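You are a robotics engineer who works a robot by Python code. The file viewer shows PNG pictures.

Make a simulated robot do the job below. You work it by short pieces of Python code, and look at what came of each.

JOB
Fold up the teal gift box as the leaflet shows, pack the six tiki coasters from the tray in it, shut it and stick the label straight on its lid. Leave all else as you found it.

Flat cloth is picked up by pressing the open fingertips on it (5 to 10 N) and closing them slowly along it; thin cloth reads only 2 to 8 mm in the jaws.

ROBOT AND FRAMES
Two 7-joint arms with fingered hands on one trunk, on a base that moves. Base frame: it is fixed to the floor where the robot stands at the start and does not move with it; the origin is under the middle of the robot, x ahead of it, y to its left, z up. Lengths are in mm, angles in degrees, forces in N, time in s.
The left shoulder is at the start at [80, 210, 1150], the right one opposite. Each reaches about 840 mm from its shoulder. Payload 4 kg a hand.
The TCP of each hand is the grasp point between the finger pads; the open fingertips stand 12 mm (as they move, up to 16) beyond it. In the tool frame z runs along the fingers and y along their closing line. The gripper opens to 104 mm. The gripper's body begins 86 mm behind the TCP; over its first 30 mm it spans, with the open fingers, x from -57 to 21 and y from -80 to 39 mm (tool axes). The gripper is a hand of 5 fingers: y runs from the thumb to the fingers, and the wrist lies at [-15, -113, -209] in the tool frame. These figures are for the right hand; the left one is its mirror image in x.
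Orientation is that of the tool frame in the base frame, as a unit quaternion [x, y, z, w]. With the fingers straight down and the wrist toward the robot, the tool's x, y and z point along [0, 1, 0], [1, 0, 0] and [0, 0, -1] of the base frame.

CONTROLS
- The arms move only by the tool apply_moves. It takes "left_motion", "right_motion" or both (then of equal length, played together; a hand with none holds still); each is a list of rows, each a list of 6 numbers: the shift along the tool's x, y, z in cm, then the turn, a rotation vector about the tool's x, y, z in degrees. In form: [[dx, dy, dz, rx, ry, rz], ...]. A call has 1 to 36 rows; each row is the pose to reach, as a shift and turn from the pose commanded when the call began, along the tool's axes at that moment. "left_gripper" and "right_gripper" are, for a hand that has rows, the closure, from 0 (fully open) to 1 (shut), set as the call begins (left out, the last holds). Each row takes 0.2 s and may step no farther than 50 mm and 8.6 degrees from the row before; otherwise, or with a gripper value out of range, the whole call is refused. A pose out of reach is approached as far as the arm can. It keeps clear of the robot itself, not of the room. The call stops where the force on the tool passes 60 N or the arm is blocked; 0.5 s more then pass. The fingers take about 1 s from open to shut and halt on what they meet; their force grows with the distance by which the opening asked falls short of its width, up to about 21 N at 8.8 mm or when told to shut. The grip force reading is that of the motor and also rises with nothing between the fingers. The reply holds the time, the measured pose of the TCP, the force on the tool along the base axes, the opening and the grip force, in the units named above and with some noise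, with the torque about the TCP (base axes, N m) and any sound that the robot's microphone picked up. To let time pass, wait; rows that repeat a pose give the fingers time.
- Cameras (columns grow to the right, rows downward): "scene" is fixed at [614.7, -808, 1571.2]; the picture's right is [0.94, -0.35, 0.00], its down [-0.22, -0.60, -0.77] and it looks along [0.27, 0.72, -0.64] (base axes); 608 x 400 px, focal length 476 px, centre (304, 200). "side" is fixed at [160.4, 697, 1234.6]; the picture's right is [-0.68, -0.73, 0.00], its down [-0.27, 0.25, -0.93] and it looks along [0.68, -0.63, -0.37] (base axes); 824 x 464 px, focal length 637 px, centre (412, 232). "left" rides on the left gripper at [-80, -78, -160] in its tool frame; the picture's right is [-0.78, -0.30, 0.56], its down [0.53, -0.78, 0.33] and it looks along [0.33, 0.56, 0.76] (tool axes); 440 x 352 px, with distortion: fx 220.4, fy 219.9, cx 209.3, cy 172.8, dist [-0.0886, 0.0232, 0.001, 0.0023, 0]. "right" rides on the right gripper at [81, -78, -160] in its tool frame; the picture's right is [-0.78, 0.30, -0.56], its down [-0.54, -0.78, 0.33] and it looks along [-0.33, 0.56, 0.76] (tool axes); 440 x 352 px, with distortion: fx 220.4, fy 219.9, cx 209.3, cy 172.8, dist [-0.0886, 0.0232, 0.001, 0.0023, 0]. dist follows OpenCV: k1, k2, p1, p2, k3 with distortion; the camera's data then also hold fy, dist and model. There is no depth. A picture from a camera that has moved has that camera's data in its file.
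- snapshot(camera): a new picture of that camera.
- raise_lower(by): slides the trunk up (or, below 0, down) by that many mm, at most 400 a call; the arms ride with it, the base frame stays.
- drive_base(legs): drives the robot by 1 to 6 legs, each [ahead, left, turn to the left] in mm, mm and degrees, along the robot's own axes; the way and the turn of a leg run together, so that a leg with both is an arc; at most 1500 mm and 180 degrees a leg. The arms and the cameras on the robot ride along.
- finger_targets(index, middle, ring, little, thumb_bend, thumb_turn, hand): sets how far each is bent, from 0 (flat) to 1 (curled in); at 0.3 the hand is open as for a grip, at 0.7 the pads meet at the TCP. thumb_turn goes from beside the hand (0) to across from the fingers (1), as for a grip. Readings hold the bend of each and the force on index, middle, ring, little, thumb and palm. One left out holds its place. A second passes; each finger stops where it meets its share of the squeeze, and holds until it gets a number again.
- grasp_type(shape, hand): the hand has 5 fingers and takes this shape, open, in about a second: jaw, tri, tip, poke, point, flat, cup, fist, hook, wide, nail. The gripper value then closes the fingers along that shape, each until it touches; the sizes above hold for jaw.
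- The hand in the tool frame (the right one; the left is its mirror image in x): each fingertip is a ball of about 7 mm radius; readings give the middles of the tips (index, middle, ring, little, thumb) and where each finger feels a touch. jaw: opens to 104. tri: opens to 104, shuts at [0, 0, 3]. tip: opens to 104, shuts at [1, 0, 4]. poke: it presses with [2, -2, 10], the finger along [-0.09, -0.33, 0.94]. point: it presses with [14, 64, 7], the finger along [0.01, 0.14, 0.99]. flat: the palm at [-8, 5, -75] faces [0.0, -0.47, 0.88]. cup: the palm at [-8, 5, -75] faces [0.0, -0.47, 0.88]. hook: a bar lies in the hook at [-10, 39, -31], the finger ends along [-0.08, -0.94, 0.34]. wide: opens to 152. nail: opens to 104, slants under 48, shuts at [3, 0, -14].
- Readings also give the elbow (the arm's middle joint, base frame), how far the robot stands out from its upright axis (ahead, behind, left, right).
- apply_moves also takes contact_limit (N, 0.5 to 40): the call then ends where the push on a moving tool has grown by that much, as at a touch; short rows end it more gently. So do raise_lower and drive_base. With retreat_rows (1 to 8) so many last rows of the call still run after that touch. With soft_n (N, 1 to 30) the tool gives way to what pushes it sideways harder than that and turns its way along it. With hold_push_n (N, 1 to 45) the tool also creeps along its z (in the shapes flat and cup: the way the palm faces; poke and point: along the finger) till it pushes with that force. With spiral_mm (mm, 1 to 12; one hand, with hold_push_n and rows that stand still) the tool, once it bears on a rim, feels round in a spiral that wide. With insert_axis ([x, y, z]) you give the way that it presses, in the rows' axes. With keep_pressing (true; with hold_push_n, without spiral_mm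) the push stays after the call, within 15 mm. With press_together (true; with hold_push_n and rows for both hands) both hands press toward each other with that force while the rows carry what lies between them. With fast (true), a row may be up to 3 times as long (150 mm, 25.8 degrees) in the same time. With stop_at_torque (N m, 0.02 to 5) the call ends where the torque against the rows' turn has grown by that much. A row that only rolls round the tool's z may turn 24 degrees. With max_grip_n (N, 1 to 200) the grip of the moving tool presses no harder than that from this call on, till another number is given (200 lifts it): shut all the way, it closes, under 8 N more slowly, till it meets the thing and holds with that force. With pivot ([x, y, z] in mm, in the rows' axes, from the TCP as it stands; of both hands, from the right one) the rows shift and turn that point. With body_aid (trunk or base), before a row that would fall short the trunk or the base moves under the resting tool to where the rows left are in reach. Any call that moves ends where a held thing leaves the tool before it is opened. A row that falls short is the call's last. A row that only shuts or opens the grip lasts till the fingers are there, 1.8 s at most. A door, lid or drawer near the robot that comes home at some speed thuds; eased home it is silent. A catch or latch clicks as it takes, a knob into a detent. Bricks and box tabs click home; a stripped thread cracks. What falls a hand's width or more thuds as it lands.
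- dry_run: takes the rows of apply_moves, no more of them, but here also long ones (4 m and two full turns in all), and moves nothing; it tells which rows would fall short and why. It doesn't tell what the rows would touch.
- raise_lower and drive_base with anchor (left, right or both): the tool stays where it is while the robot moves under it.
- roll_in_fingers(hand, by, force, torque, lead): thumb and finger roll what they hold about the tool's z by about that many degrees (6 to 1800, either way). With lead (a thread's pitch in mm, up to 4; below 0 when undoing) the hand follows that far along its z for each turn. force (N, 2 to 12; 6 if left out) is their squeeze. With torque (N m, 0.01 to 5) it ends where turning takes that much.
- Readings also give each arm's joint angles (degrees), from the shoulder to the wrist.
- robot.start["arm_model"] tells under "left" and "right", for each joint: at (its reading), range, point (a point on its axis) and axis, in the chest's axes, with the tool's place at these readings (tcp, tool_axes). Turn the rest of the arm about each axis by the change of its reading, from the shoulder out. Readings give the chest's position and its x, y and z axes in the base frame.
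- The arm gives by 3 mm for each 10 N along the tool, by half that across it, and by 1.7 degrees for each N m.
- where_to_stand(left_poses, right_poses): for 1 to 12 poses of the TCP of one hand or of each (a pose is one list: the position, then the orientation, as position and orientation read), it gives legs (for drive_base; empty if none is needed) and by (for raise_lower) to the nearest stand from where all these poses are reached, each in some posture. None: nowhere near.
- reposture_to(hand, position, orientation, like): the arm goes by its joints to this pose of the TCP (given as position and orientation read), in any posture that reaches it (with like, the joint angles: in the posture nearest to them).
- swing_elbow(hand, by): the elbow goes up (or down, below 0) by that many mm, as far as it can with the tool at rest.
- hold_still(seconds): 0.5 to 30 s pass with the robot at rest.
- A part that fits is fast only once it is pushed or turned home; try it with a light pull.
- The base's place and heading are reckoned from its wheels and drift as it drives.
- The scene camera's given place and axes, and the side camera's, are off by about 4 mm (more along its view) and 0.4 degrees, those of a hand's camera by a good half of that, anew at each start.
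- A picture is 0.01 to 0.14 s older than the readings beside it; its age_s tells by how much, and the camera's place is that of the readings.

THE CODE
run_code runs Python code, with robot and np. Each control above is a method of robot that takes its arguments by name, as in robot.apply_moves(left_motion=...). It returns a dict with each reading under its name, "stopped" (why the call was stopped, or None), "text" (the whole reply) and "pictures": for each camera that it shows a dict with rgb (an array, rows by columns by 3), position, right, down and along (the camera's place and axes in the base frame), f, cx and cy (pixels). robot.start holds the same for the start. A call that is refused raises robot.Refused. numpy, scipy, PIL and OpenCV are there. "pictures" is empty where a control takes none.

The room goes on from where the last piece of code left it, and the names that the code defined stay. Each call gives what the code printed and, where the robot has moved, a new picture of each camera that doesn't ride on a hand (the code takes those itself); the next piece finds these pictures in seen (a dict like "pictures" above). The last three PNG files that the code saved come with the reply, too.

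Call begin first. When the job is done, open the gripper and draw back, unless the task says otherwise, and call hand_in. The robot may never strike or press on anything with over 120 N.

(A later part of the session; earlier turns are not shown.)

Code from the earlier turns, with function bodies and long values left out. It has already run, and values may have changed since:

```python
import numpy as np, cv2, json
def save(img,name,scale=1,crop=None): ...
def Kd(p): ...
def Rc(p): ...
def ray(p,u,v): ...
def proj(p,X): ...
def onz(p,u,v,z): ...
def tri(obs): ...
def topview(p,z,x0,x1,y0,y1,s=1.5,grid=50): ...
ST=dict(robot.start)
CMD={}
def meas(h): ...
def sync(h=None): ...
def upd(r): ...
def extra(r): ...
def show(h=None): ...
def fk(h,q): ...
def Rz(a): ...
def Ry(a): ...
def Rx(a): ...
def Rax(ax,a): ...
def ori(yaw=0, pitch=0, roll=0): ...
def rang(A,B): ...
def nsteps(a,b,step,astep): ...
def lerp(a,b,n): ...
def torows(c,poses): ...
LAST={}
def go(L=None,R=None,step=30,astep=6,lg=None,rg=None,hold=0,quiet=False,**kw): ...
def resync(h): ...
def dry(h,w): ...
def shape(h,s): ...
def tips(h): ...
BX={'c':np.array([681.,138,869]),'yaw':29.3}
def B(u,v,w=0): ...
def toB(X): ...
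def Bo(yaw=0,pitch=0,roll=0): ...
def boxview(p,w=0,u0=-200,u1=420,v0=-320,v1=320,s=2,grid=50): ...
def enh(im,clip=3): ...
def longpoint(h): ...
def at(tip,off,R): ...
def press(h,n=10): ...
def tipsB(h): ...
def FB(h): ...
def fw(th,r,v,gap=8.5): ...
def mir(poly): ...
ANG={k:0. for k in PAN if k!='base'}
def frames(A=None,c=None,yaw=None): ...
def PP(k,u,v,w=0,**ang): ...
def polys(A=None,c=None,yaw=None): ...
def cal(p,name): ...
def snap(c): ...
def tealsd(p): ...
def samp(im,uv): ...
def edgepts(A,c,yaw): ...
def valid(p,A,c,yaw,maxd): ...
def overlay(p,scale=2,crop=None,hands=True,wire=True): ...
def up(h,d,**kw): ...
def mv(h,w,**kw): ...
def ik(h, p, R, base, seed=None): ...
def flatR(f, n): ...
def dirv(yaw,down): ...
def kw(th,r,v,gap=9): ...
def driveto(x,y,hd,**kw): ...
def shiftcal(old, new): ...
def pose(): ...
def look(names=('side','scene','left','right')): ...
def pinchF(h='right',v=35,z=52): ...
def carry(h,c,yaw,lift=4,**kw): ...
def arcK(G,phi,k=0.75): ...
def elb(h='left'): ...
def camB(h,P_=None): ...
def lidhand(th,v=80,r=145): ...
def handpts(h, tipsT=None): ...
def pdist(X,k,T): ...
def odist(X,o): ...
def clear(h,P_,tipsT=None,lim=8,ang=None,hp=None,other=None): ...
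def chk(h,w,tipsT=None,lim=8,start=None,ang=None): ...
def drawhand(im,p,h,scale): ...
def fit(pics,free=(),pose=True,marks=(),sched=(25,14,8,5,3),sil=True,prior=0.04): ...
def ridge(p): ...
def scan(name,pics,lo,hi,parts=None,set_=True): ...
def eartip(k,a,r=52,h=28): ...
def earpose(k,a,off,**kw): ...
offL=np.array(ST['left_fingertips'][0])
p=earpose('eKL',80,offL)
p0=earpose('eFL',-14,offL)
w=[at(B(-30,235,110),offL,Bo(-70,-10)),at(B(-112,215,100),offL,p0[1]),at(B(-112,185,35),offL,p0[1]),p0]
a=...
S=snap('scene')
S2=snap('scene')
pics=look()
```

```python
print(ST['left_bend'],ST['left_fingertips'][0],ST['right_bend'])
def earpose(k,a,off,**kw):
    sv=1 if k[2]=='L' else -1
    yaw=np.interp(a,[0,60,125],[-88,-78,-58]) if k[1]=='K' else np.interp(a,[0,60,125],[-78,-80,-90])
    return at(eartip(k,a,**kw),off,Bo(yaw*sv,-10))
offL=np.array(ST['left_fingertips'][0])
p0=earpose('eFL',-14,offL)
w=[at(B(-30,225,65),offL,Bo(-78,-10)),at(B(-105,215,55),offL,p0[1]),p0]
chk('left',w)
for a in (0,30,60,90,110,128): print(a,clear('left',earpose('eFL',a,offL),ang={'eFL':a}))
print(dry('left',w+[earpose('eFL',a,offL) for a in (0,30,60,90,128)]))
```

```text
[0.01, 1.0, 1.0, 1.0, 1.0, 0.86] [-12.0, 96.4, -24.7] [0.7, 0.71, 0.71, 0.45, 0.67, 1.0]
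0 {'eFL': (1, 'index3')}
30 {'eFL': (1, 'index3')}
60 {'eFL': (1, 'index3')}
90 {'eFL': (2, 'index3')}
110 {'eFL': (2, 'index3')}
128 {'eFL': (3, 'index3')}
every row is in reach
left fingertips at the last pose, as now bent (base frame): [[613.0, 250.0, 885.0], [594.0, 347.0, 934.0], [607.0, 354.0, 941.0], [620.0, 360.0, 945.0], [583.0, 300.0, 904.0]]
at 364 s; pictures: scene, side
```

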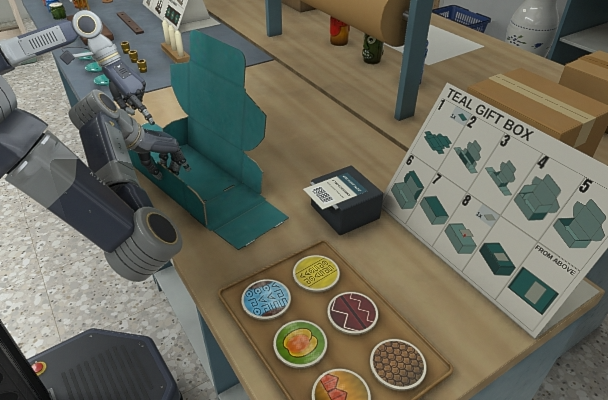

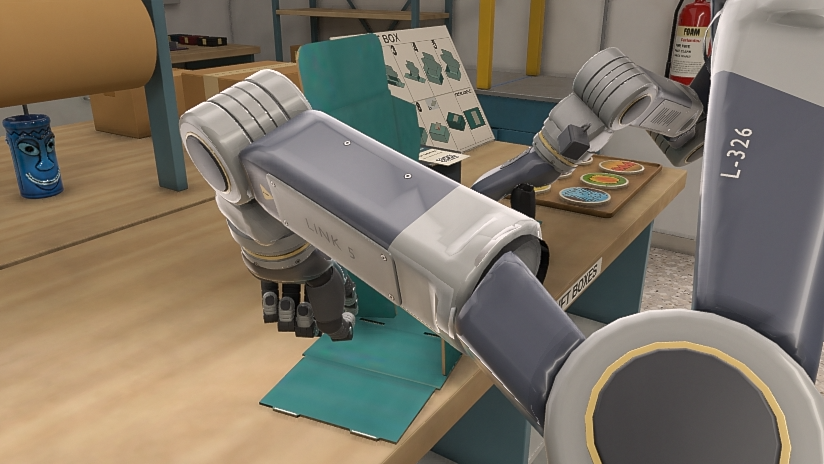

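```python
mv('left',w,step=15); print(tipsB('left')[0],elb())
for aa in ((0,15,30),(45,60),(75,90),(100,110,120,129)):
    r=mv('left',[earpose('eFL',a,offL) for a in aa],step=6,astep=3,hold=2)
    print(aa[-1],tipsB('left')[0],FB('left'),r['left_finger forces'],FB('right'))
    if r['stopped'] or np.linalg.norm(FB('left'))>6: break
p=earpose('eFL',80,offL)
mv('left',[earpose('eFL',105,offL),p,(p[0]+Rz(BX['yaw'])@np.array([10,50,60]),p[1])],step=10,hold=2)
pics=look(); ANG['eFL']=88; fit(pics,['K'],sched=(8,5,3)); scan('F',pics,70,110,['F','eFR']); scan('eFL',pics,60,120); scan('eKL',pics,60,120)
save(np.hstack([overlay(pics[2],2),overlay(pics[3],2)]),'a.png')
```

```text
[-97.  162.   26.6] (array([-335.,  526.,  284.]), 203)
30 [-57.2 163.7  25.6] [-1.2  0.6 -0.1] [1.5, 0.0, 0.0, 0.0, 0.0, 0.0] [ 0.9  0.5 12. ]
60 [-41.1 153.2  22.9] [-0.5  0.9  0.2] [0.6, 0.0, 0.0, 0.1, 0.1, 0.0] [-0.3  0.3 11.6]
90 [-14.3 130.6  21.6] [-0.2  0.8 -0.2] [0.6, 0.0, 0.0, 0.0, 0.0, 0.1] [-0.   0.4 11.3]
129 [-17.2  84.   30.6] [ 0.8  1.  -0.1] [0.8, 0.0, 0.0, 0.0, 0.0, 0.0] [-0.5 -0.9 11.6]
fit c [672.3 174.6 862. ] yaw 24.2 {'K': 82} n [87, 133, 104, 50] rms 0.90
F best 92.0 [('side', 110, 0.1), ('scene', 92, 2.3), ('left', 93, 0.4), ('right', 90, 0.4)]
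eFL best 87.0 [('side', 85, 2.3), ('scene', 60, 0.1), ('left', 93, 2.5), ('right', 85, 2.5)]
eKL best 88.0 [('side', 86, 1.4), ('scene', 84, 0.3), ('left', 90, 2.7), ('right', 88, 1.6)]
at 381 s; pictures: scene, side, a.png
```

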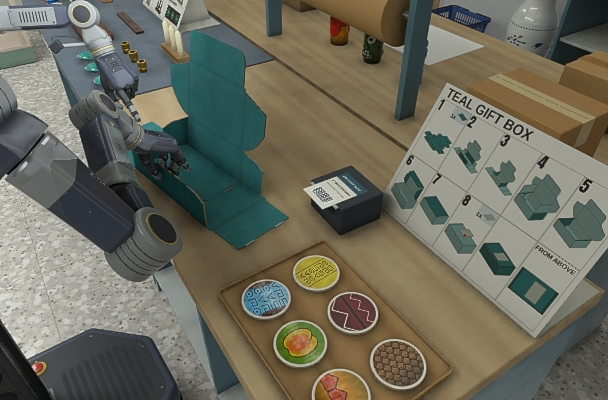

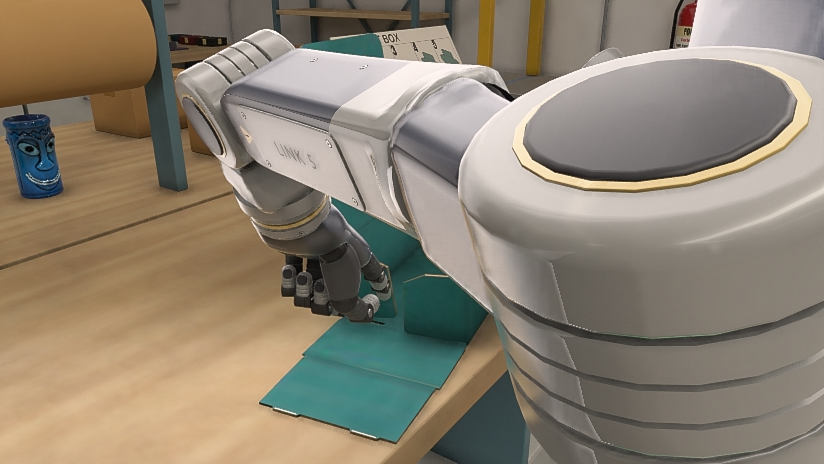

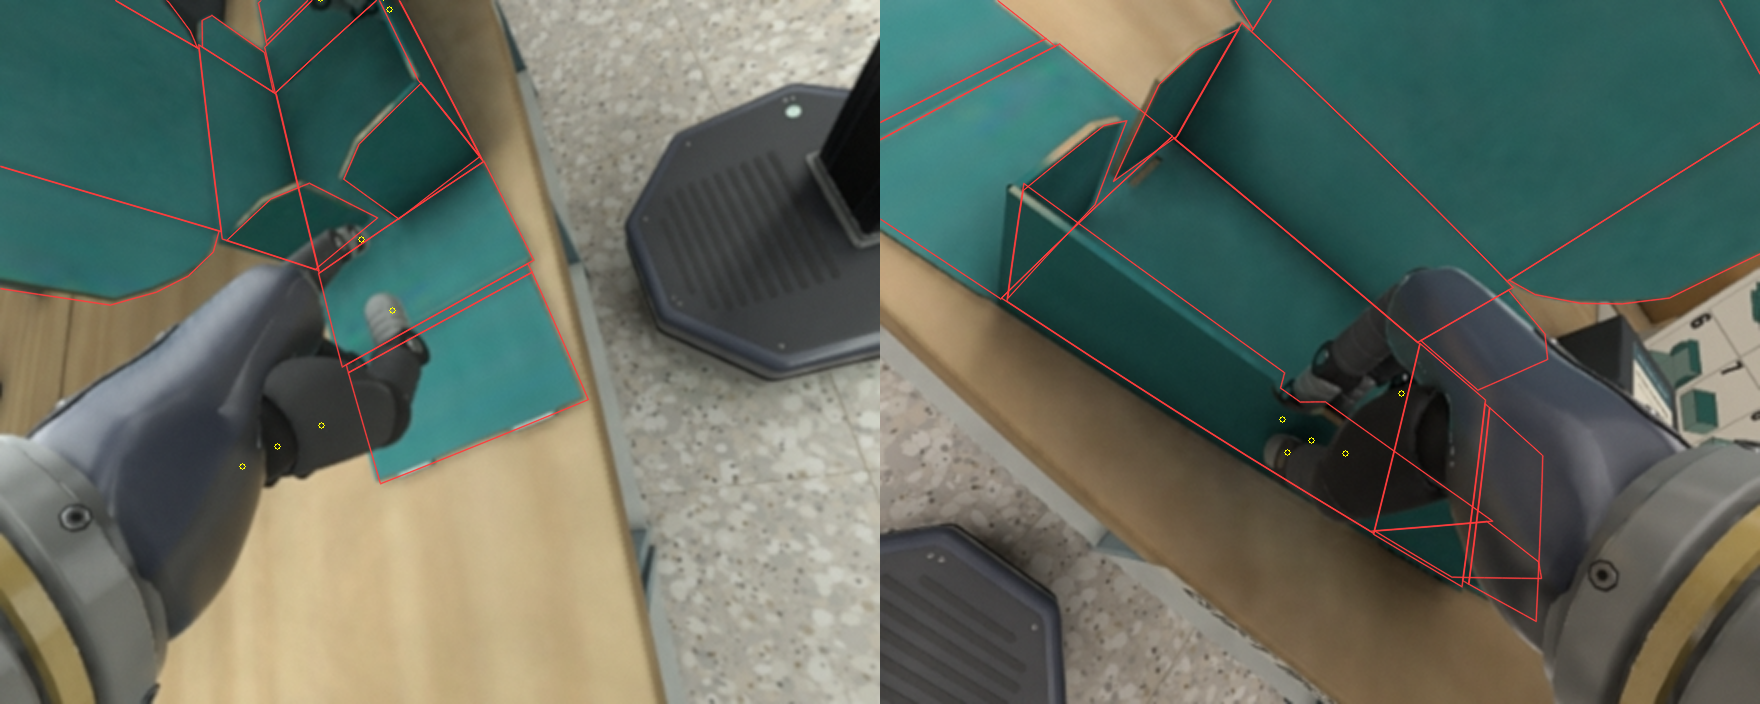

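```python
ANG.update(eFL=88,eKL=88,F=91);print(elb())
upd(robot.swing_elbow(hand='left',by=-80));sync('left');print(elb())
w=[(B(-30,290,120),Bo(-60,0)),(B(-90,290,150),Bo(-25,0))]
chk('left',w); mv('left',w); print(elb()); shape('left','jaw')
resync('right'); p,R=meas('right'); CMD['right']=(p+[0,0,1.0],R); 
carry('right',(672,182),4,lift=2)
pics=look(); fit(pics,['K'],sched=(14,8,5,3)); print(toB(meas('right')[0]))
mv('right',CMD['right'],rg=0.4,hold=4)
w=[(B(-77,-20,125),CMD['right'][1]),(B(-90,-230,140),Bo(45,0))]; chk('right',w); mv('right',w)
offR=longpoint('right')
pics=look(); fit(pics,['K'],sched=(8,5,3)); scan('F',pics,70,110,['F','eFR','eFL'])
Rg=Bo(0,0); chk('left',[(B(-77,25,135),Rg),(B(-77,25,52),Rg)])
save(np.hstack([overlay(pics[2],1.5),overlay(pics[3],1.5)]),'a.png')
```

```text
(array([-258.,  526.,  302.]), 179)
(array([-269.,  491.,  224.]), 248)
(array([-357.,  333.,  110.]), 454)
fit c [669.5 194.3 862. ] yaw 13.7 {'K': 83} n [167, 134, 96, 42] rms 0.95
[-76.  -19.9  49.1]
  OFF right 8.3 0.4 [-0.1  2.5 -7.9]
  stopped: None
right [0.0, 0.99, 0.98, 0.87, 1.0, 0.85] [[12.4, 96.1, -25.1], [-10.2, -8.3, -55.2], [-24.2, -12.7, -59.0], [-30.0, -19.0, -40.3], [18.8, 36.5, -34.8]]
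fit c [670.7 193.6 862. ] yaw 11.7 {'K': 83} n [205, 176, 138, 133] rms 0.88
F best 87.0 [('side', 87, 2.1), ('scene', 88, 1.4), ('left', 89, 1.0), ('right', 87, 2.4)]
at 402 s; pictures: scene, side, a.png
```

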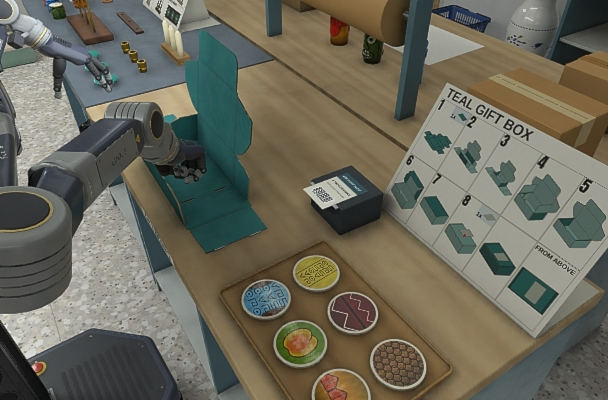

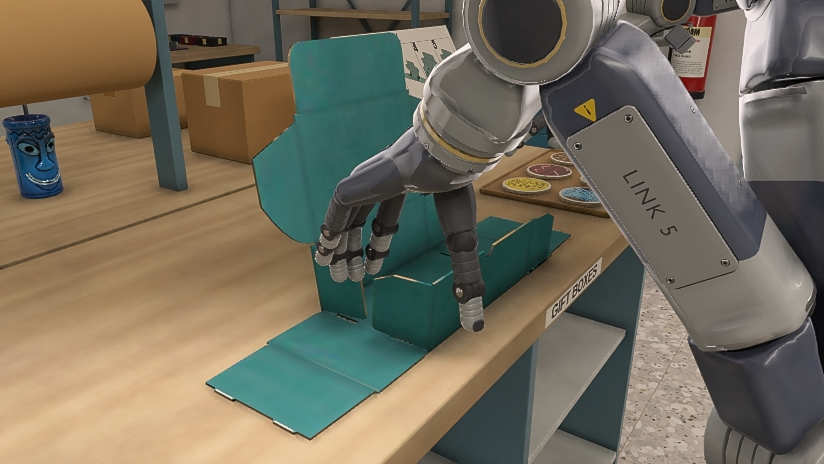

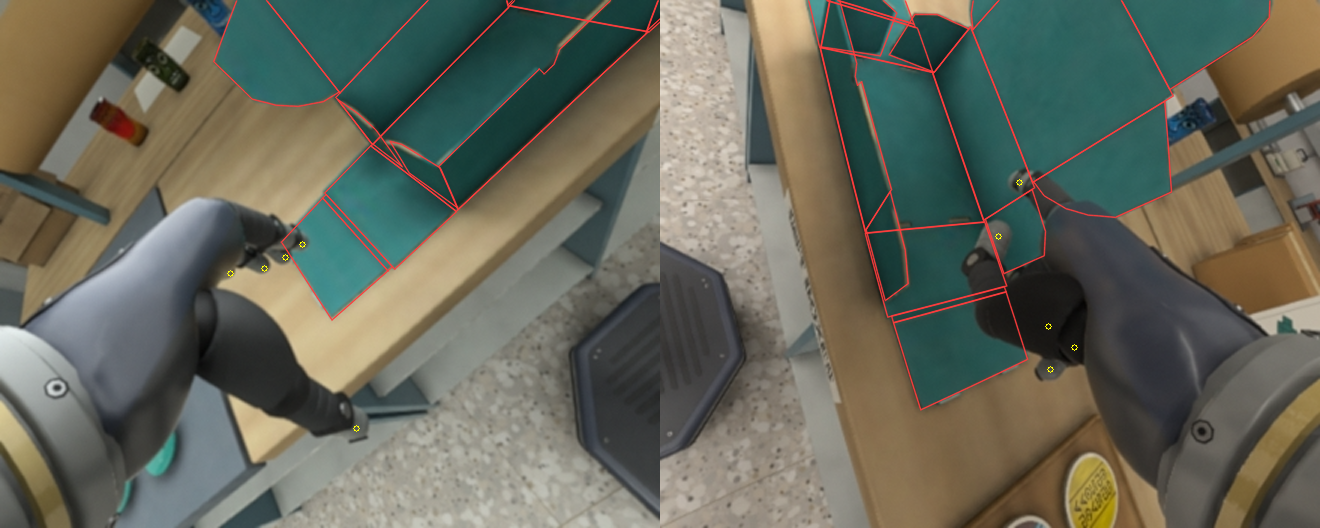

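```python
def go(L=None,R=None,step=25,astep=5,lg=None,rg=None,hold=0,quiet=False,**kw):
    W={}
    for h,w in(('left',L),('right',R)):
        if w is None: continue
        if isinstance(w,tuple): w=[w]
        W[h]=[(np.array(p,float),np.array(Rm)) for p,Rm in w]
    n=max(len(w) for w in W.values())
    for h in W: W[h]=W[h]+[W[h][-1]]*(n-len(W[h]))
    seq={h:[] for h in W}; prev={h:CMD[h] for h in W}
    for i in range(n):
        k=max(nsteps(prev[h],W[h][i],step,astep) for h in W)
        for h in W: seq[h]+=lerp(prev[h],W[h][i],k); prev[h]=W[h][i]
    for h in W: seq[h]+=[seq[h][-1]]*hold
    N=len(next(iter(seq.values()))); r=None
    for s in range(0,N,36):
        a=dict(kw)
        for h in W: a[h+'_motion']=torows(CMD[h],seq[h][s:s+36])
        if s==0:
            if lg is not None: a['left_gripper']=float(lg)
            if rg is not None: a['right_gripper']=float(rg)
        r=upd(robot.apply_moves(**a)); LAST['r']=r
        ex={k:v for k,v in extra(r).items() if not any(t in k for t in('mean force','touch','joints allow','still pressing','stopped in'))}
        if ex: print('  extra',ex)
        bad=r['stopped'] is not None
        for h in W:
            CMD[h]=seq[h][s:s+36][-1]
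            err=lambda:(np.linalg.norm(meas(h)[0]-CMD[h][0]),rang(meas(h)[1],CMD[h][1]))
            if bad or 'hold_push_n' in kw or 'soft_n' in kw: resync(h)
            elif err()[0]>6 or err()[1]>3:
                upd(robot.hold_still(seconds=0.8))
                if err()[0]>6 or err()[1]>3: print('  OFF',h,np.round(err(),1), meas(h)[0]-CMD[h][0],ST[h+'_joint angles']); bad=True; resync(h)
        if bad:
            print('  stopped:',(r['stopped'] or '')[:90]); break
    return r
def upd(r):
    if 'time_s' in r:
        for k in [k for k in ST if 'mean force' in k or 'touch' in k or 'still pressing' in k]: ST.pop(k)
    for k,v in r.items():
        if k!='pictures': ST[k]=v
    return r
upd(robot.hold_still(seconds=1));sync()
w=[(B(-90,60,150),Bo(0,0)),(B(-80,25,135),Rg)];chk('left',w);mv('left',w)
pinchF('left',25); press('left',12)
pics=look(); fit(pics,['K'],sched=(8,5,3)); scan('F',pics,70,110,['F','eFR','eFL'])
offR=np.array(ST['right_fingertips'][0])
p0=earpose('eKR',-12,offR)
w=[at(B(30,-235,110),offR,Bo(75,-10)),at(B(108,-205,60),offR,p0[1]),p0]
chk('right',w,lim=15)
for a in (0,30,60,90,110,128): print(a,clear('right',earpose('eKR',a,offR),ang={'eKR':a},lim=12))
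print(dry('right',w+[earpose('eKR',a,offR) for a in (0,30,60,90,128)]).split('\n')[0])
```

```text
left p [591.7 204.2 911.4] F [-1.1, 0.5, -0.2] T [-0.01, -0.02, 0.04] w 0.1 ff [13.7, 3.3, 1.6, 0.0, 18.6, 0.0] q [61.5, 17.4, -106.6, 121.7, -8.8, -89.6, 43.9]
left p [591.8 203.9 910.4] F [-0.8, -0.1, 11.9] T [-0.01, 0.0, -0.01] w 0.1 ff [14.5, 4.2, 2.4, 0.0, 21.0, 0.0] q [62.2, 17.9, -107.5, 121.5, -8.6, -88.9, 44.4]
fit c [672.7 203.4 862. ] yaw 18.8 {'K': 84} n [216, 170, 89, 114] rms 0.79
F best 90.0 [('side', 91, 1.1), ('scene', 90, 1.2), ('left', 90, 1.9), ('right', 90, 1.8)]
  seg 1 {'eKR': (15, 'index3'), 'label': (12, 'middle2'), 'disp': (11, 'ring2')}
  seg 2 {'disp': (11, 'ring2'), 'label': (15, 'middle2'), 'eKR': (9, 'index2')}
0 {'eKR': (-2, 'index2')}
30 {'eKR': (2, 'index3')}
60 {'eKR': (2, 'index3')}
90 {'eKR': (2, 'index3')}
110 {'eKR': (2, 'index3')}
128 {'eKR': (2, 'index3')}
every row is in reach
at 412 s; pictures: scene, side
```

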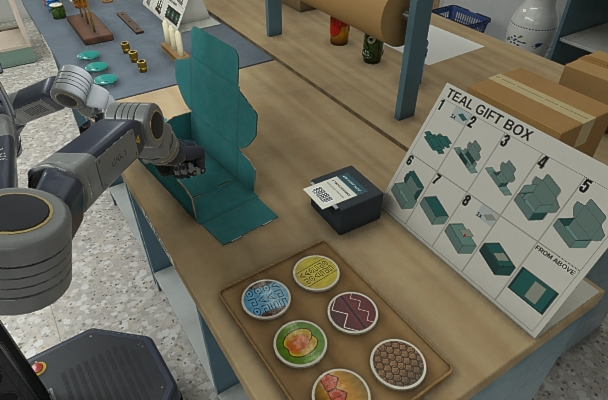

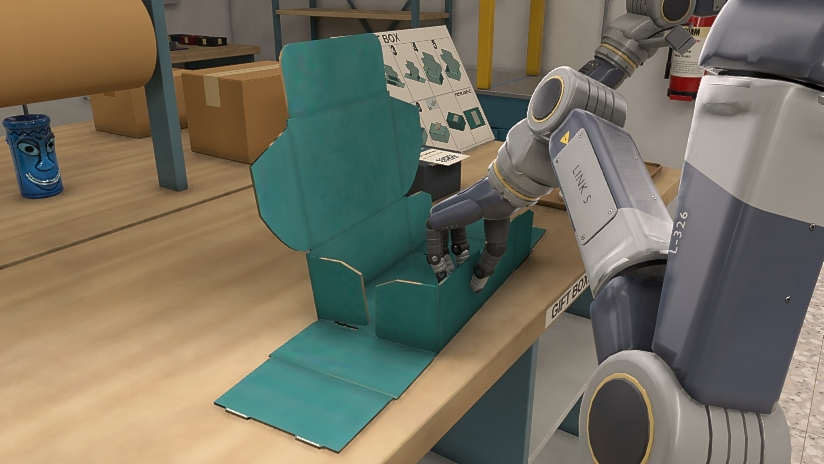

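```python
def unpress(h,dz=1.5):
    p,R=meas(h); resync(h); mv(h,(np.r_[CMD[h][0][:2],p[2]+dz],CMD[h][1]),hold=1)
unpress('left',2)
carry('left',(672,200),3,lift=2); press('left',12)
pics=look(); fit(pics,['K'],sched=(20,14,8,5,3)); scan('F',pics,70,110,['F','eFR','eFL'])
offR=np.array(ST['right_fingertips'][0])
p0=earpose('eKR',-12,offR)
w=[at(B(30,-235,110),offR,Bo(75,-10)),at(B(108,-205,60),offR,p0[1]),p0]
chk('right',w,lim=20)
print(dry('right',w+[earpose('eKR',a,offR) for a in (0,30,60,90,128)]).split('\n')[0])
```

```text
left p [595.  223.3 910.4] F [-0.8, 0.4, 11.8] T [0.02, 0.04, 0.08] w 0.1 ff [16.0, 2.3, 2.2, 0.0, 20.6, 0.0] q [69.7, 28.9, -109.1, 122.6, 9.5, -77.9, 31.5]
fit c [670.3 201.9 862. ] yaw 4.3 {'K': 84} n [211, 172, 78, 135] rms 1.02
F best 92.0 [('side', 91, 1.4), ('scene', 91, 1.0), ('left', 94, 2.2), ('right', 91, 2.6)]
  seg 1 {'eKR': (15, 'index3')}
  seg 2 {'eKR': (9, 'index2'), 'table': (18, 'index3')}
every row is in reach
at 417 s; pictures: scene, side
```

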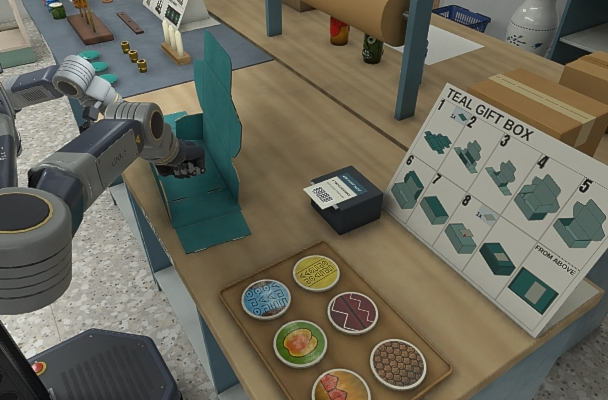

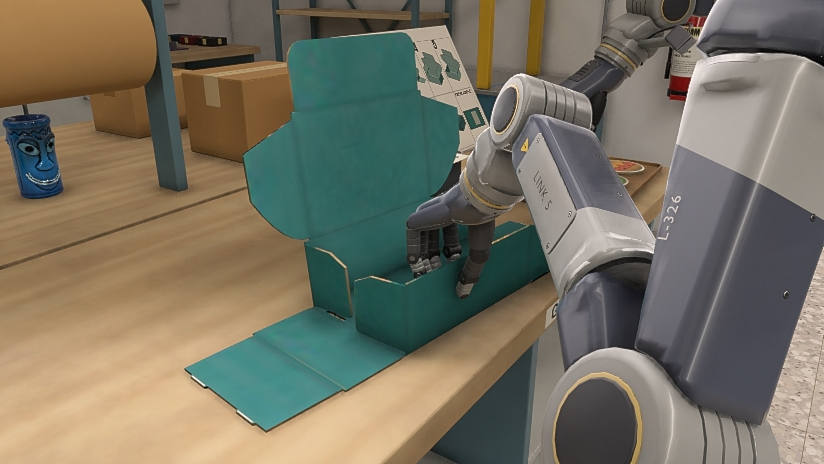

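```python
mv('right',w,step=15,hold=1); print(tipsB('right')[0],elb('right'))
def sweep(h,k,off,top):
    o='left' if h=='right' else 'right'
    for aa in ((0,15,30),(45,60,75,90),(100,110,120,top)):
        r=mv(h,[earpose(k,a,off) for a in aa],step=6,astep=3,hold=3)
        print(aa[-1],tipsB(h)[0],FB(h),r[h+'_finger forces'],FB(o))
        if r['stopped'] or np.linalg.norm(FB(h))>6: break
    p=earpose(k,80,off); sv=1 if k[2]=='L' else -1
    mv(h,[earpose(k,105,off),p,(p[0]+Rz(BX['yaw'])@np.array([-10 if k[1]=='K' else 10,50*sv,35]),p[1])],step=10,hold=2); ANG[k]=88
sweep('right','eKR',offR,129)
pics=look(); fit(pics,['K'],sched=(8,5,3)); scan('eKR',pics,60,120)
p0=earpose('eFR',-14,offR)
w=[at(B(-30,-225,65),offR,Bo(78,-10)),at(B(-105,-215,55),offR,p0[1]),p0]
chk('right',w,lim=10)
for a in (0,30,60,90,110,128): print(a,clear('right',earpose('eFR',a,offR),ang={'eFR':a}))
print(dry('right',w+[earpose('eFR',a,offR) for a in (0,30,60,90,128)]).split('\n')[0])
save(np.hstack([overlay(pics[2],1.5),overlay(pics[3],1.5)]),'a.png')
```

```text
[ 100.5 -162.6   22.9] (array([-102., -520.,  323.]), 1122)
30 [  64.1 -165.6   29.5] [ 1.2 -0.7 -0.3] [1.3, 0.1, 0.0, 0.0, 0.0, 0.0] [-0.3  0.7 11.5]
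90 [  19.4 -129.2   30.6] [ 0.2 -1.2  0.1] [0.6, 0.0, 0.0, 0.0, 0.0, 0.0] [ 0.   0.  11.7]
129 [ 36.9 -91.8  38.1] [-1.  -0.7  0.2] [1.4, 0.0, 0.0, 0.1, 0.0, 0.0] [ 0.2  0.3 12.2]
fit c [670.1 200.4 862. ] yaw 3.8 {'K': 82} n [218, 117, 95, 105] rms 1.11
eKR best 88.0 [('side', 119, 0.9), ('scene', 88, 0.3), ('left', 88, 1.0), ('right', 88, 4.3)]
0 {'eFR': (1, 'index3')}
30 {'eFR': (1, 'index3')}
60 {'eFR': (1, 'index3')}
90 {'eFR': (2, 'index3')}
110 {'eFR': (2, 'index3')}
128 {'eFR': (2, 'index3')}
every row is in reach
at 436 s; pictures: scene, side, a.png
```

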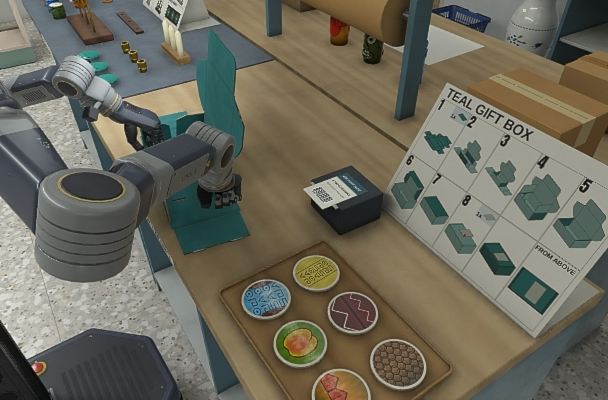

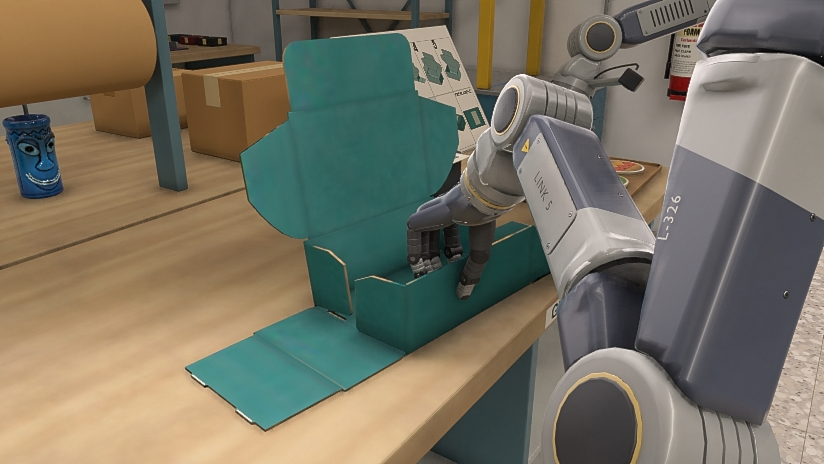

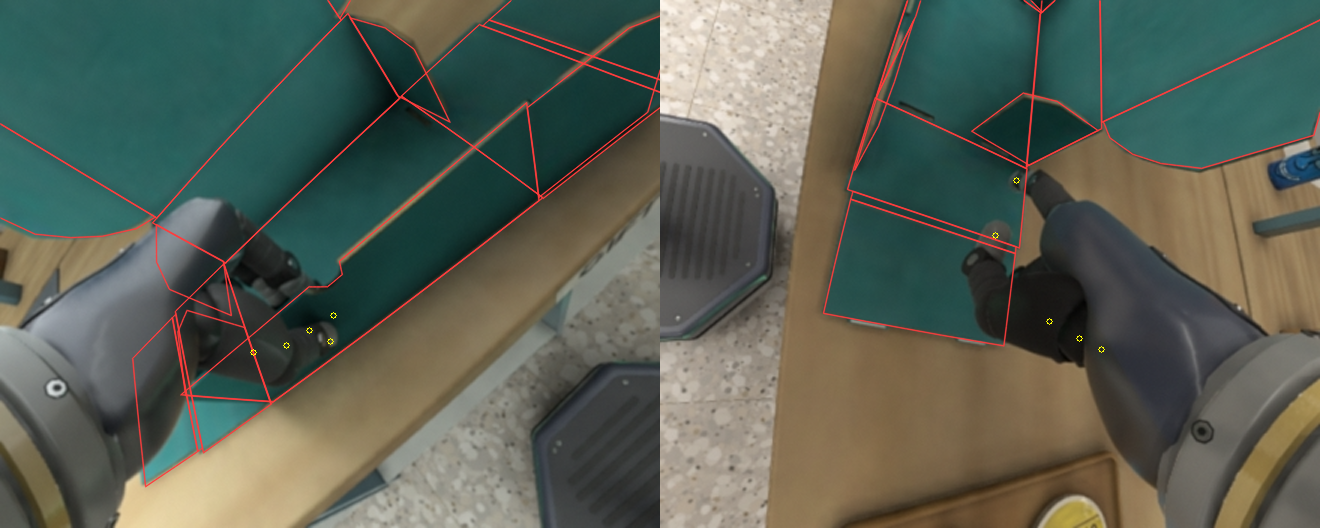

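```python
mv('right',w,step=15,hold=1); print(tipsB('right')[0],elb('right'))
sweep('right','eFR',offR,130)
pics=look(); fit(pics,['K'],sched=(8,5,3)); scan('F',pics,70,110,['F']); scan('eFR',pics,60,120); scan('eKR',pics,60,120)
save(np.hstack([overlay(pics[2],2),overlay(pics[3],2,wire=False)]),'a.png')
```

```text
[-100.5 -161.8   31.2] (array([-227., -600.,  340.]), 1163)
30 [ -58.4 -165.9   30. ] [-0.8 -1.1 -0.3] [1.5, 0.1, 0.0, 0.0, 0.1, 0.1] [ 0.2  0.4 11.5]
90 [ -26.  -125.    32.9] [ 0.1 -0.9 -0.1] [0.9, 0.1, 0.1, 0.0, 0.0, 0.0] [-0.3  0.6 11.7]
130 [-21.3 -89.4  30.5] [ 0.9 -0.8 -0.2] [0.7, 0.1, 0.0, 0.0, 0.0, 0.0] [-0.2  0.2 11.4]
fit c [668.7 200.8 862. ] yaw 3.7 {'K': 82} n [219, 136, 77, 107] rms 1.11
F best 92.0 [('side', 91, 2.6), ('scene', 85, 2.3), ('left', 93, 3.2), ('right', 90, 1.1)]
eFR best 83.0 [('side', 60, 1.2), ('scene', 61, 0.2), ('left', 83, 2.4), ('right', 86, 2.0)]
eKR best 88.0 [('side', 119, 0.9), ('scene', 71, 0.5), ('left', 88, 0.7), ('right', 87, 3.9)]
at 451 s; pictures: scene, side, a.png
```

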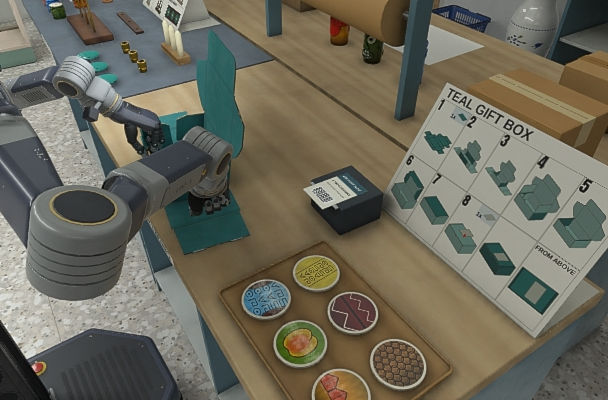

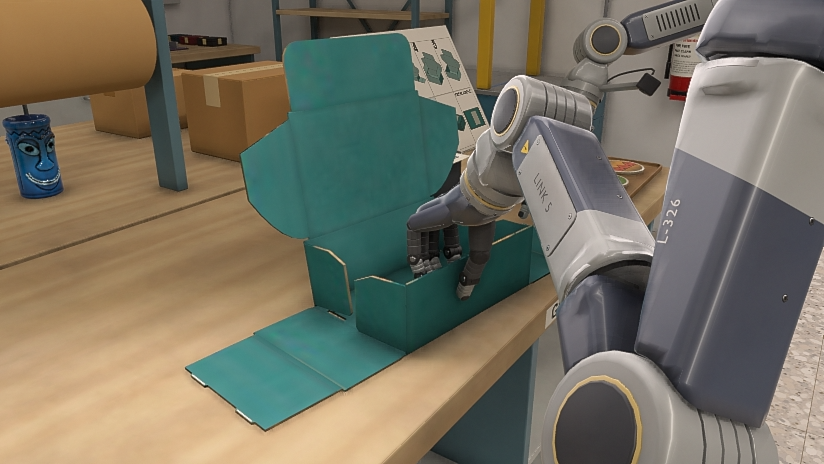

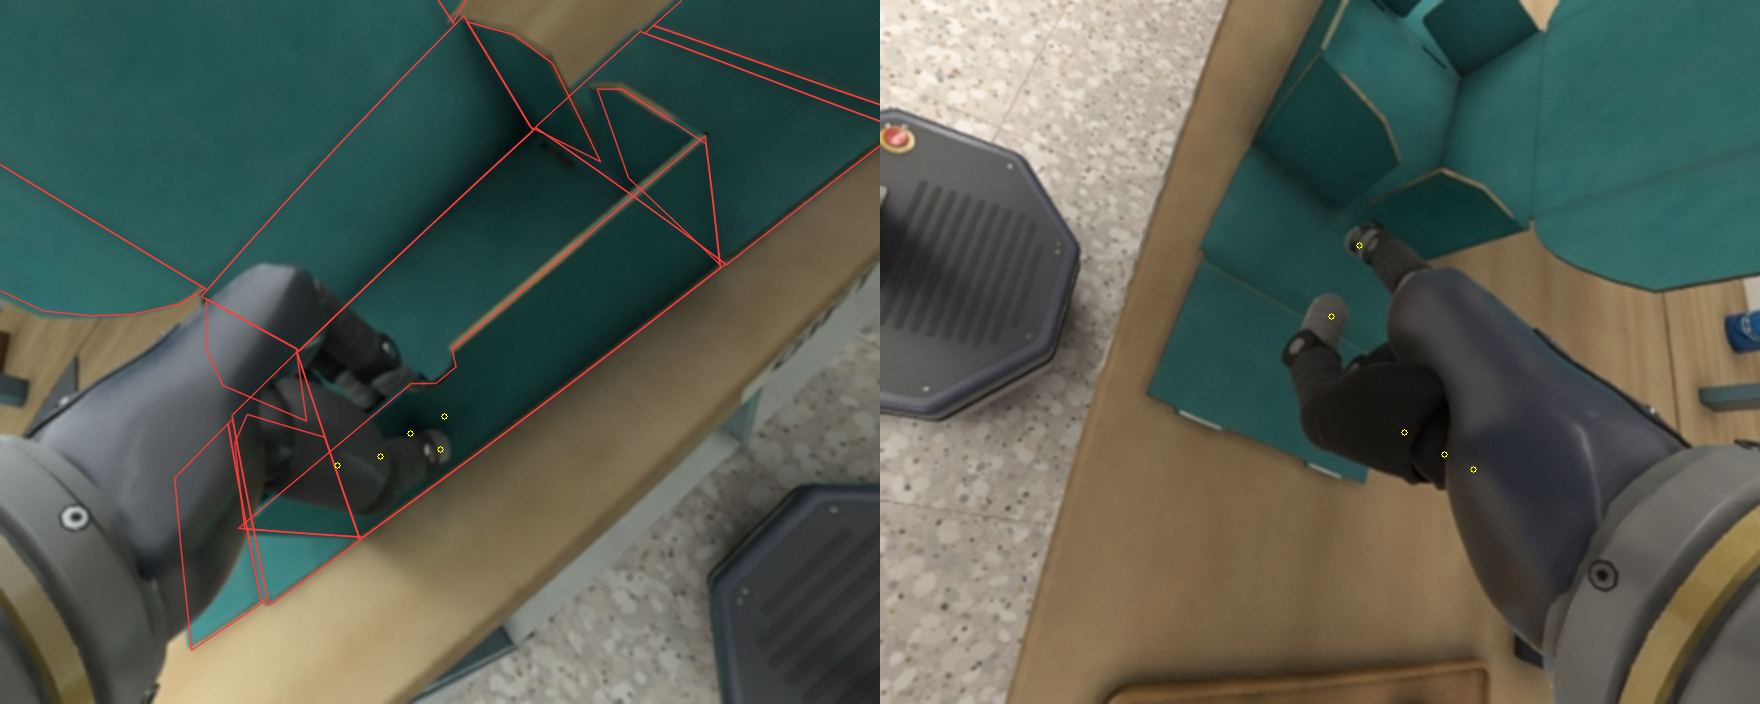

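```python
ANG['F']=91
mv('right',[earpose('eFR',a,offR) for a in (72,90,105,120,130,137)],step=7,astep=3,hold=3); print(tipsB('right')[0],FB('right'))
p=earpose('eFR',78,offR)
mv('right',[earpose('eFR',105,offR),p,(p[0]+Rz(BX['yaw'])@np.array([0,-50,35]),p[1])],step=10,hold=2)
pics=look(); scan('eFR',pics[2:],60,120); a=overlay(pics[3],1.5)
Rs=Bo(85,-10)
w=[at(B(-50,-290,60),offR,Rs),at(B(-48,-318,13),offR,Rs)]
chk('right',w,lim=10); mv('right',w,step=12,hold=2); print(tipsB('right')[0])
unpress('left',1); G0=CMD['left']
print(dry('left',[arcK(G0,a) for a in (10,20)]).split('\n')[0])
mv('left',[arcK(G0,a) for a in (5,10,15,20)],step=6,hold=2)
pics=look()
save(np.hstack([a,overlay(pics[3],1.5,wire=False)]),'a.png')
```

```text
[-33.1 -89.9  27.3] [ 0.7 -0.5 -0.1]
eFR best 92.0 [('left', 91, 2.5), ('right', 98, 2.2)]
  seg 1 {'table': (5, 'index3')}
[ -50.5 -322.1   11.9]
every row is in reach
at 466 s; pictures: scene, side, a.png
```

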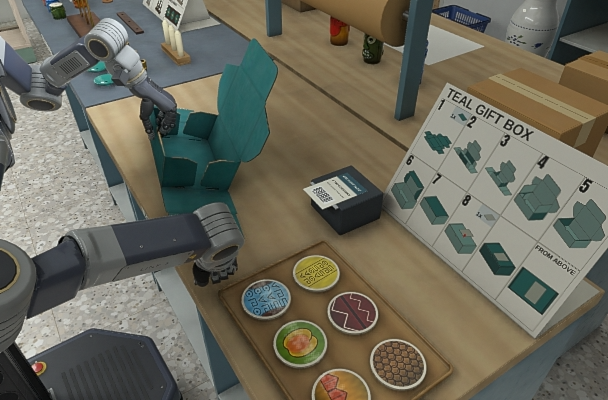

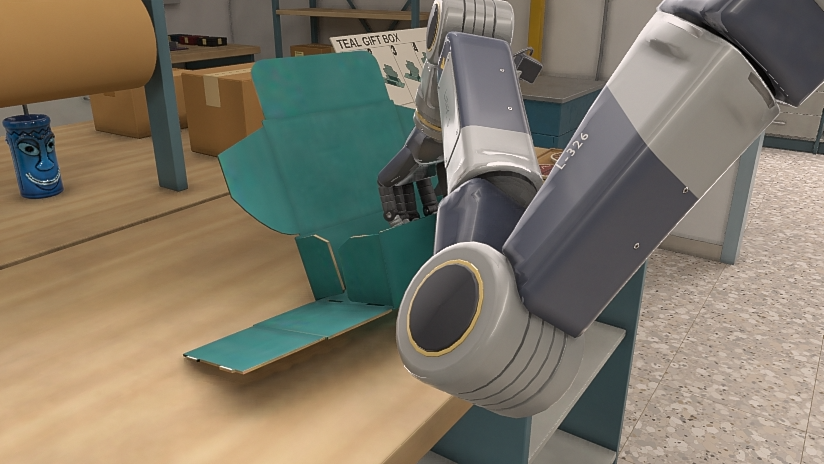

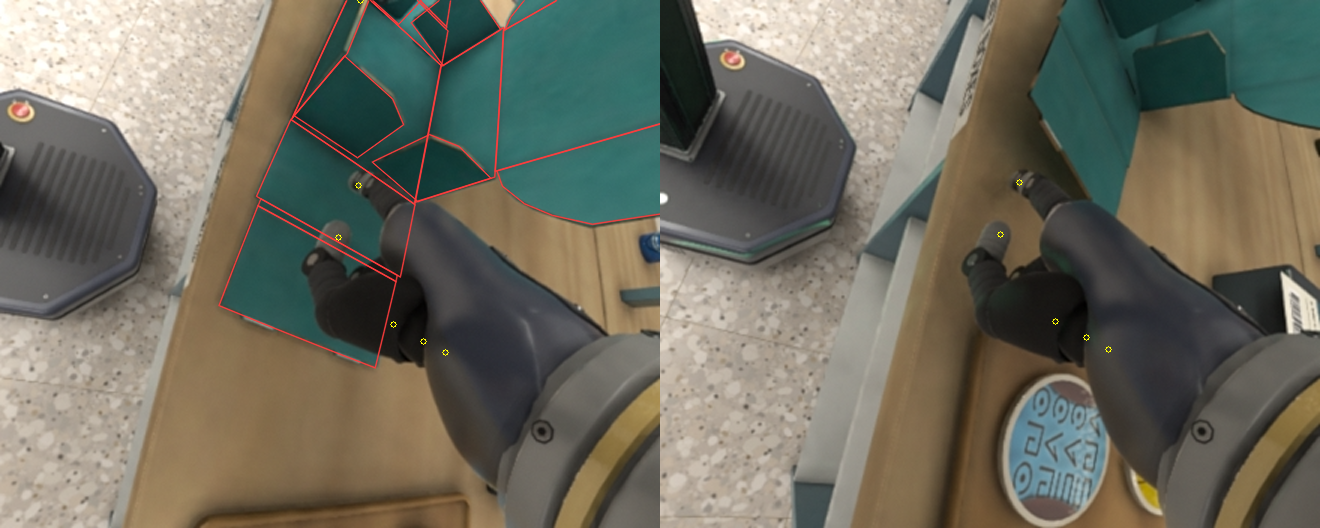

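```python
keep=(pose(),dict(ANG)); ANG.update(pitch=20,dz=26); BX['c']=B(5,0)
fit(pics,['pitch','dz','roll'],sched=(14,8,5,3)); e=[PP('IR',u,-290,-3) for u in(-71,-45,0)]
BX['c'],BX['yaw']=keep[0];ANG.clear();ANG.update(keep[1]); print(np.array([toB(x) for x in e]))
ve=toB(e[1])[1]
r=mv('right',at(B(-42,ve+16,12),offR,Rs),step=5,contact_limit=3,hold=1); print(tipsB('right')[0],ST.get('right_touch'))
mv('left',[arcK(G0,a) for a in (15,10,5,0)],step=5,hold=1); press('left',14); print(ST.get('right_touch'),ST['right_finger forces'])
pics=look(); ANG.update(SR=6,PR=2,IR=2); fit(pics,['SR','K'],sched=(14,8,5,3))
save(np.hstack([overlay(pics[2],1.5),overlay(pics[3],1.5)]),'a.png')
```

```text
fit c [677.4 196.3 862. ] yaw 0.0 {'pitch': 18, 'dz': 23, 'roll': 0} n [147, 177, 111, 59] rms 1.00
[[ -78.9 -290.    41.2]
 [ -54.2 -291.6   33.3]
 [ -11.4 -294.4   19.7]]
  stopped: stopped in row 10 (right hand): the force on the tool changed by as much as was asked; the
[ -42.9 -279.8   11.7] None
left p [593.3 222.5 909.9] F [-0.7, 1.2, 13.4] T [-0.02, 0.05, 0.01] w 0.1 ff [17.4, 0.4, 3.0, 0.0, 20.6, 0.0] q [71.7, 26.3, -109.4, 122.7, 8.5, -78.3, 29.1]
[[14.8, 80.4, -53.9], None, None, None, None] [0.8, 0.1, 0.0, 0.1, 0.1, 0.1]
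fit c [670.3 196.3 862. ] yaw 1.5 {'SR': 13, 'K': 83} n [210, 167, 61, 68] rms 1.11
at 474 s; pictures: scene, side, a.png
```

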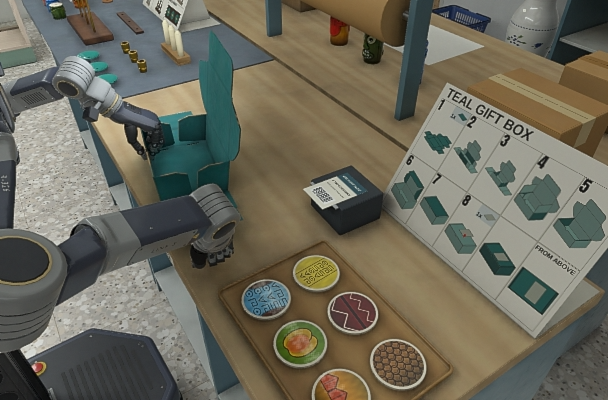

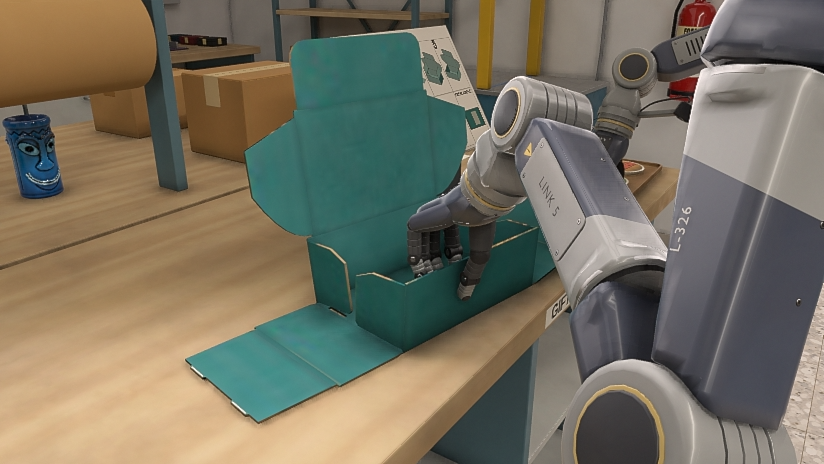

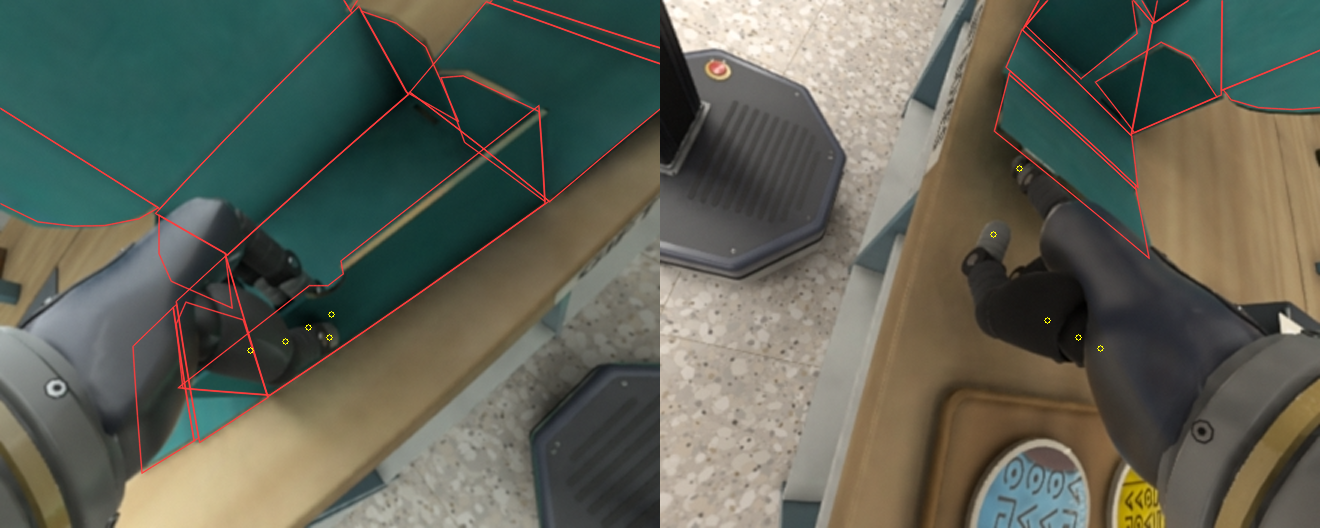

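```python
def sidetip(n,th,ph,r=50,u=-35,gap=11):
    sv=1 if n=='L' else -1
    return PP('I'+n,u,sv*(208+r),-3-gap,**{'S'+n:th,'P'+n:ph/2,'I'+n:ph/2})
def sidepose(n,th,ph,pitch,off,**kw):
    sv=1 if n=='L' else -1
    return at(sidetip(n,th,ph,**kw),off,Bo(-85*sv,pitch))
offR=np.array([12.4,96.1,-25.1])
plan=[(20,10,0,62),(30,16,8,55),(45,20,8,50),(60,22,5,50),(75,24,0,50),(88,28,0,50)]
for th,ph,pi,r_ in plan:
    P_=sidepose('R',th,ph,pi,offR,r=r_); print(th,toB(sidetip('R',th,ph,r=r_)),clear('right',P_,ang={'SR':th,'PR':ph/2,'IR':ph/2}))
print(dry('right',[sidepose('R',th,ph,pi,offR,r=r_) for th,ph,pi,r_ in plan]).split('\n')[0])
for th,ph,pi,r_ in plan[:4]:
    r=mv('right',sidepose('R',th,ph,pi,offR,r=r_),step=6,astep=3,hold=2)
    print(th,tipsB('right')[0],FB('right'),ST.get('right_touch'),FB('left'))
    if r['stopped'] or np.linalg.norm(FB('right'))>6: break
ANG.update(SR=th,PR=ph/2,IR=ph/2); pics=look(); fit(pics,['SR','K','IR'],sched=(14,8,5,3))
save(np.hstack([overlay(pics[2],1.5),overlay(pics[3],1.5)]),'a.png')
```

```text
20 [ -35.  -262.5   50.4] {'IR': (-4, 'index3')}
30 [ -35.  -242.9   75.8] {'IR': (-5, 'index3')}
45 [ -35.  -213.4  103.9] {'IR': (-5, 'index3')}
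60 [ -35.  -181.2  126. ] {'IR': (-4, 'index3')}
75 [ -35.  -144.2  138.5] {'IR': (-3, 'index3')}
88 [ -35.  -108.4  140.4] {'IR': (-1, 'index3')}
every row is in reach
20 [ -29.  -257.2   58. ] [-0.  -0.8 -0.5] [[7.8, 88.1, -53.4], None, None, None, None] [-0.1  1.7 13.7]
30 [ -38.2 -245.3   68.9] [ 0.3 -0.7 -0.7] [[13.6, 86.6, -38.4], None, None, None, None] [-0.6  2.  14. ]
45 [ -41.4 -209.5  105.5] [ 0.3 -0.8 -0.5] [[16.1, 106.4, -27.3], None, None, None, None] [-1.1  1.3 14. ]
60 [ -40.  -184.1  118.6] [ 0.1 -0.6 -0.3] [[15.4, 100.2, -20.1], None, None, None, None] [-0.5  1.8 14.1]
fit c [670.6 196.6 862. ] yaw 1.6 {'SR': 61, 'K': 83, 'IR': 56} n [212, 120, 90, 109] rms 1.08
at 482 s; pictures: scene, side, a.png
```

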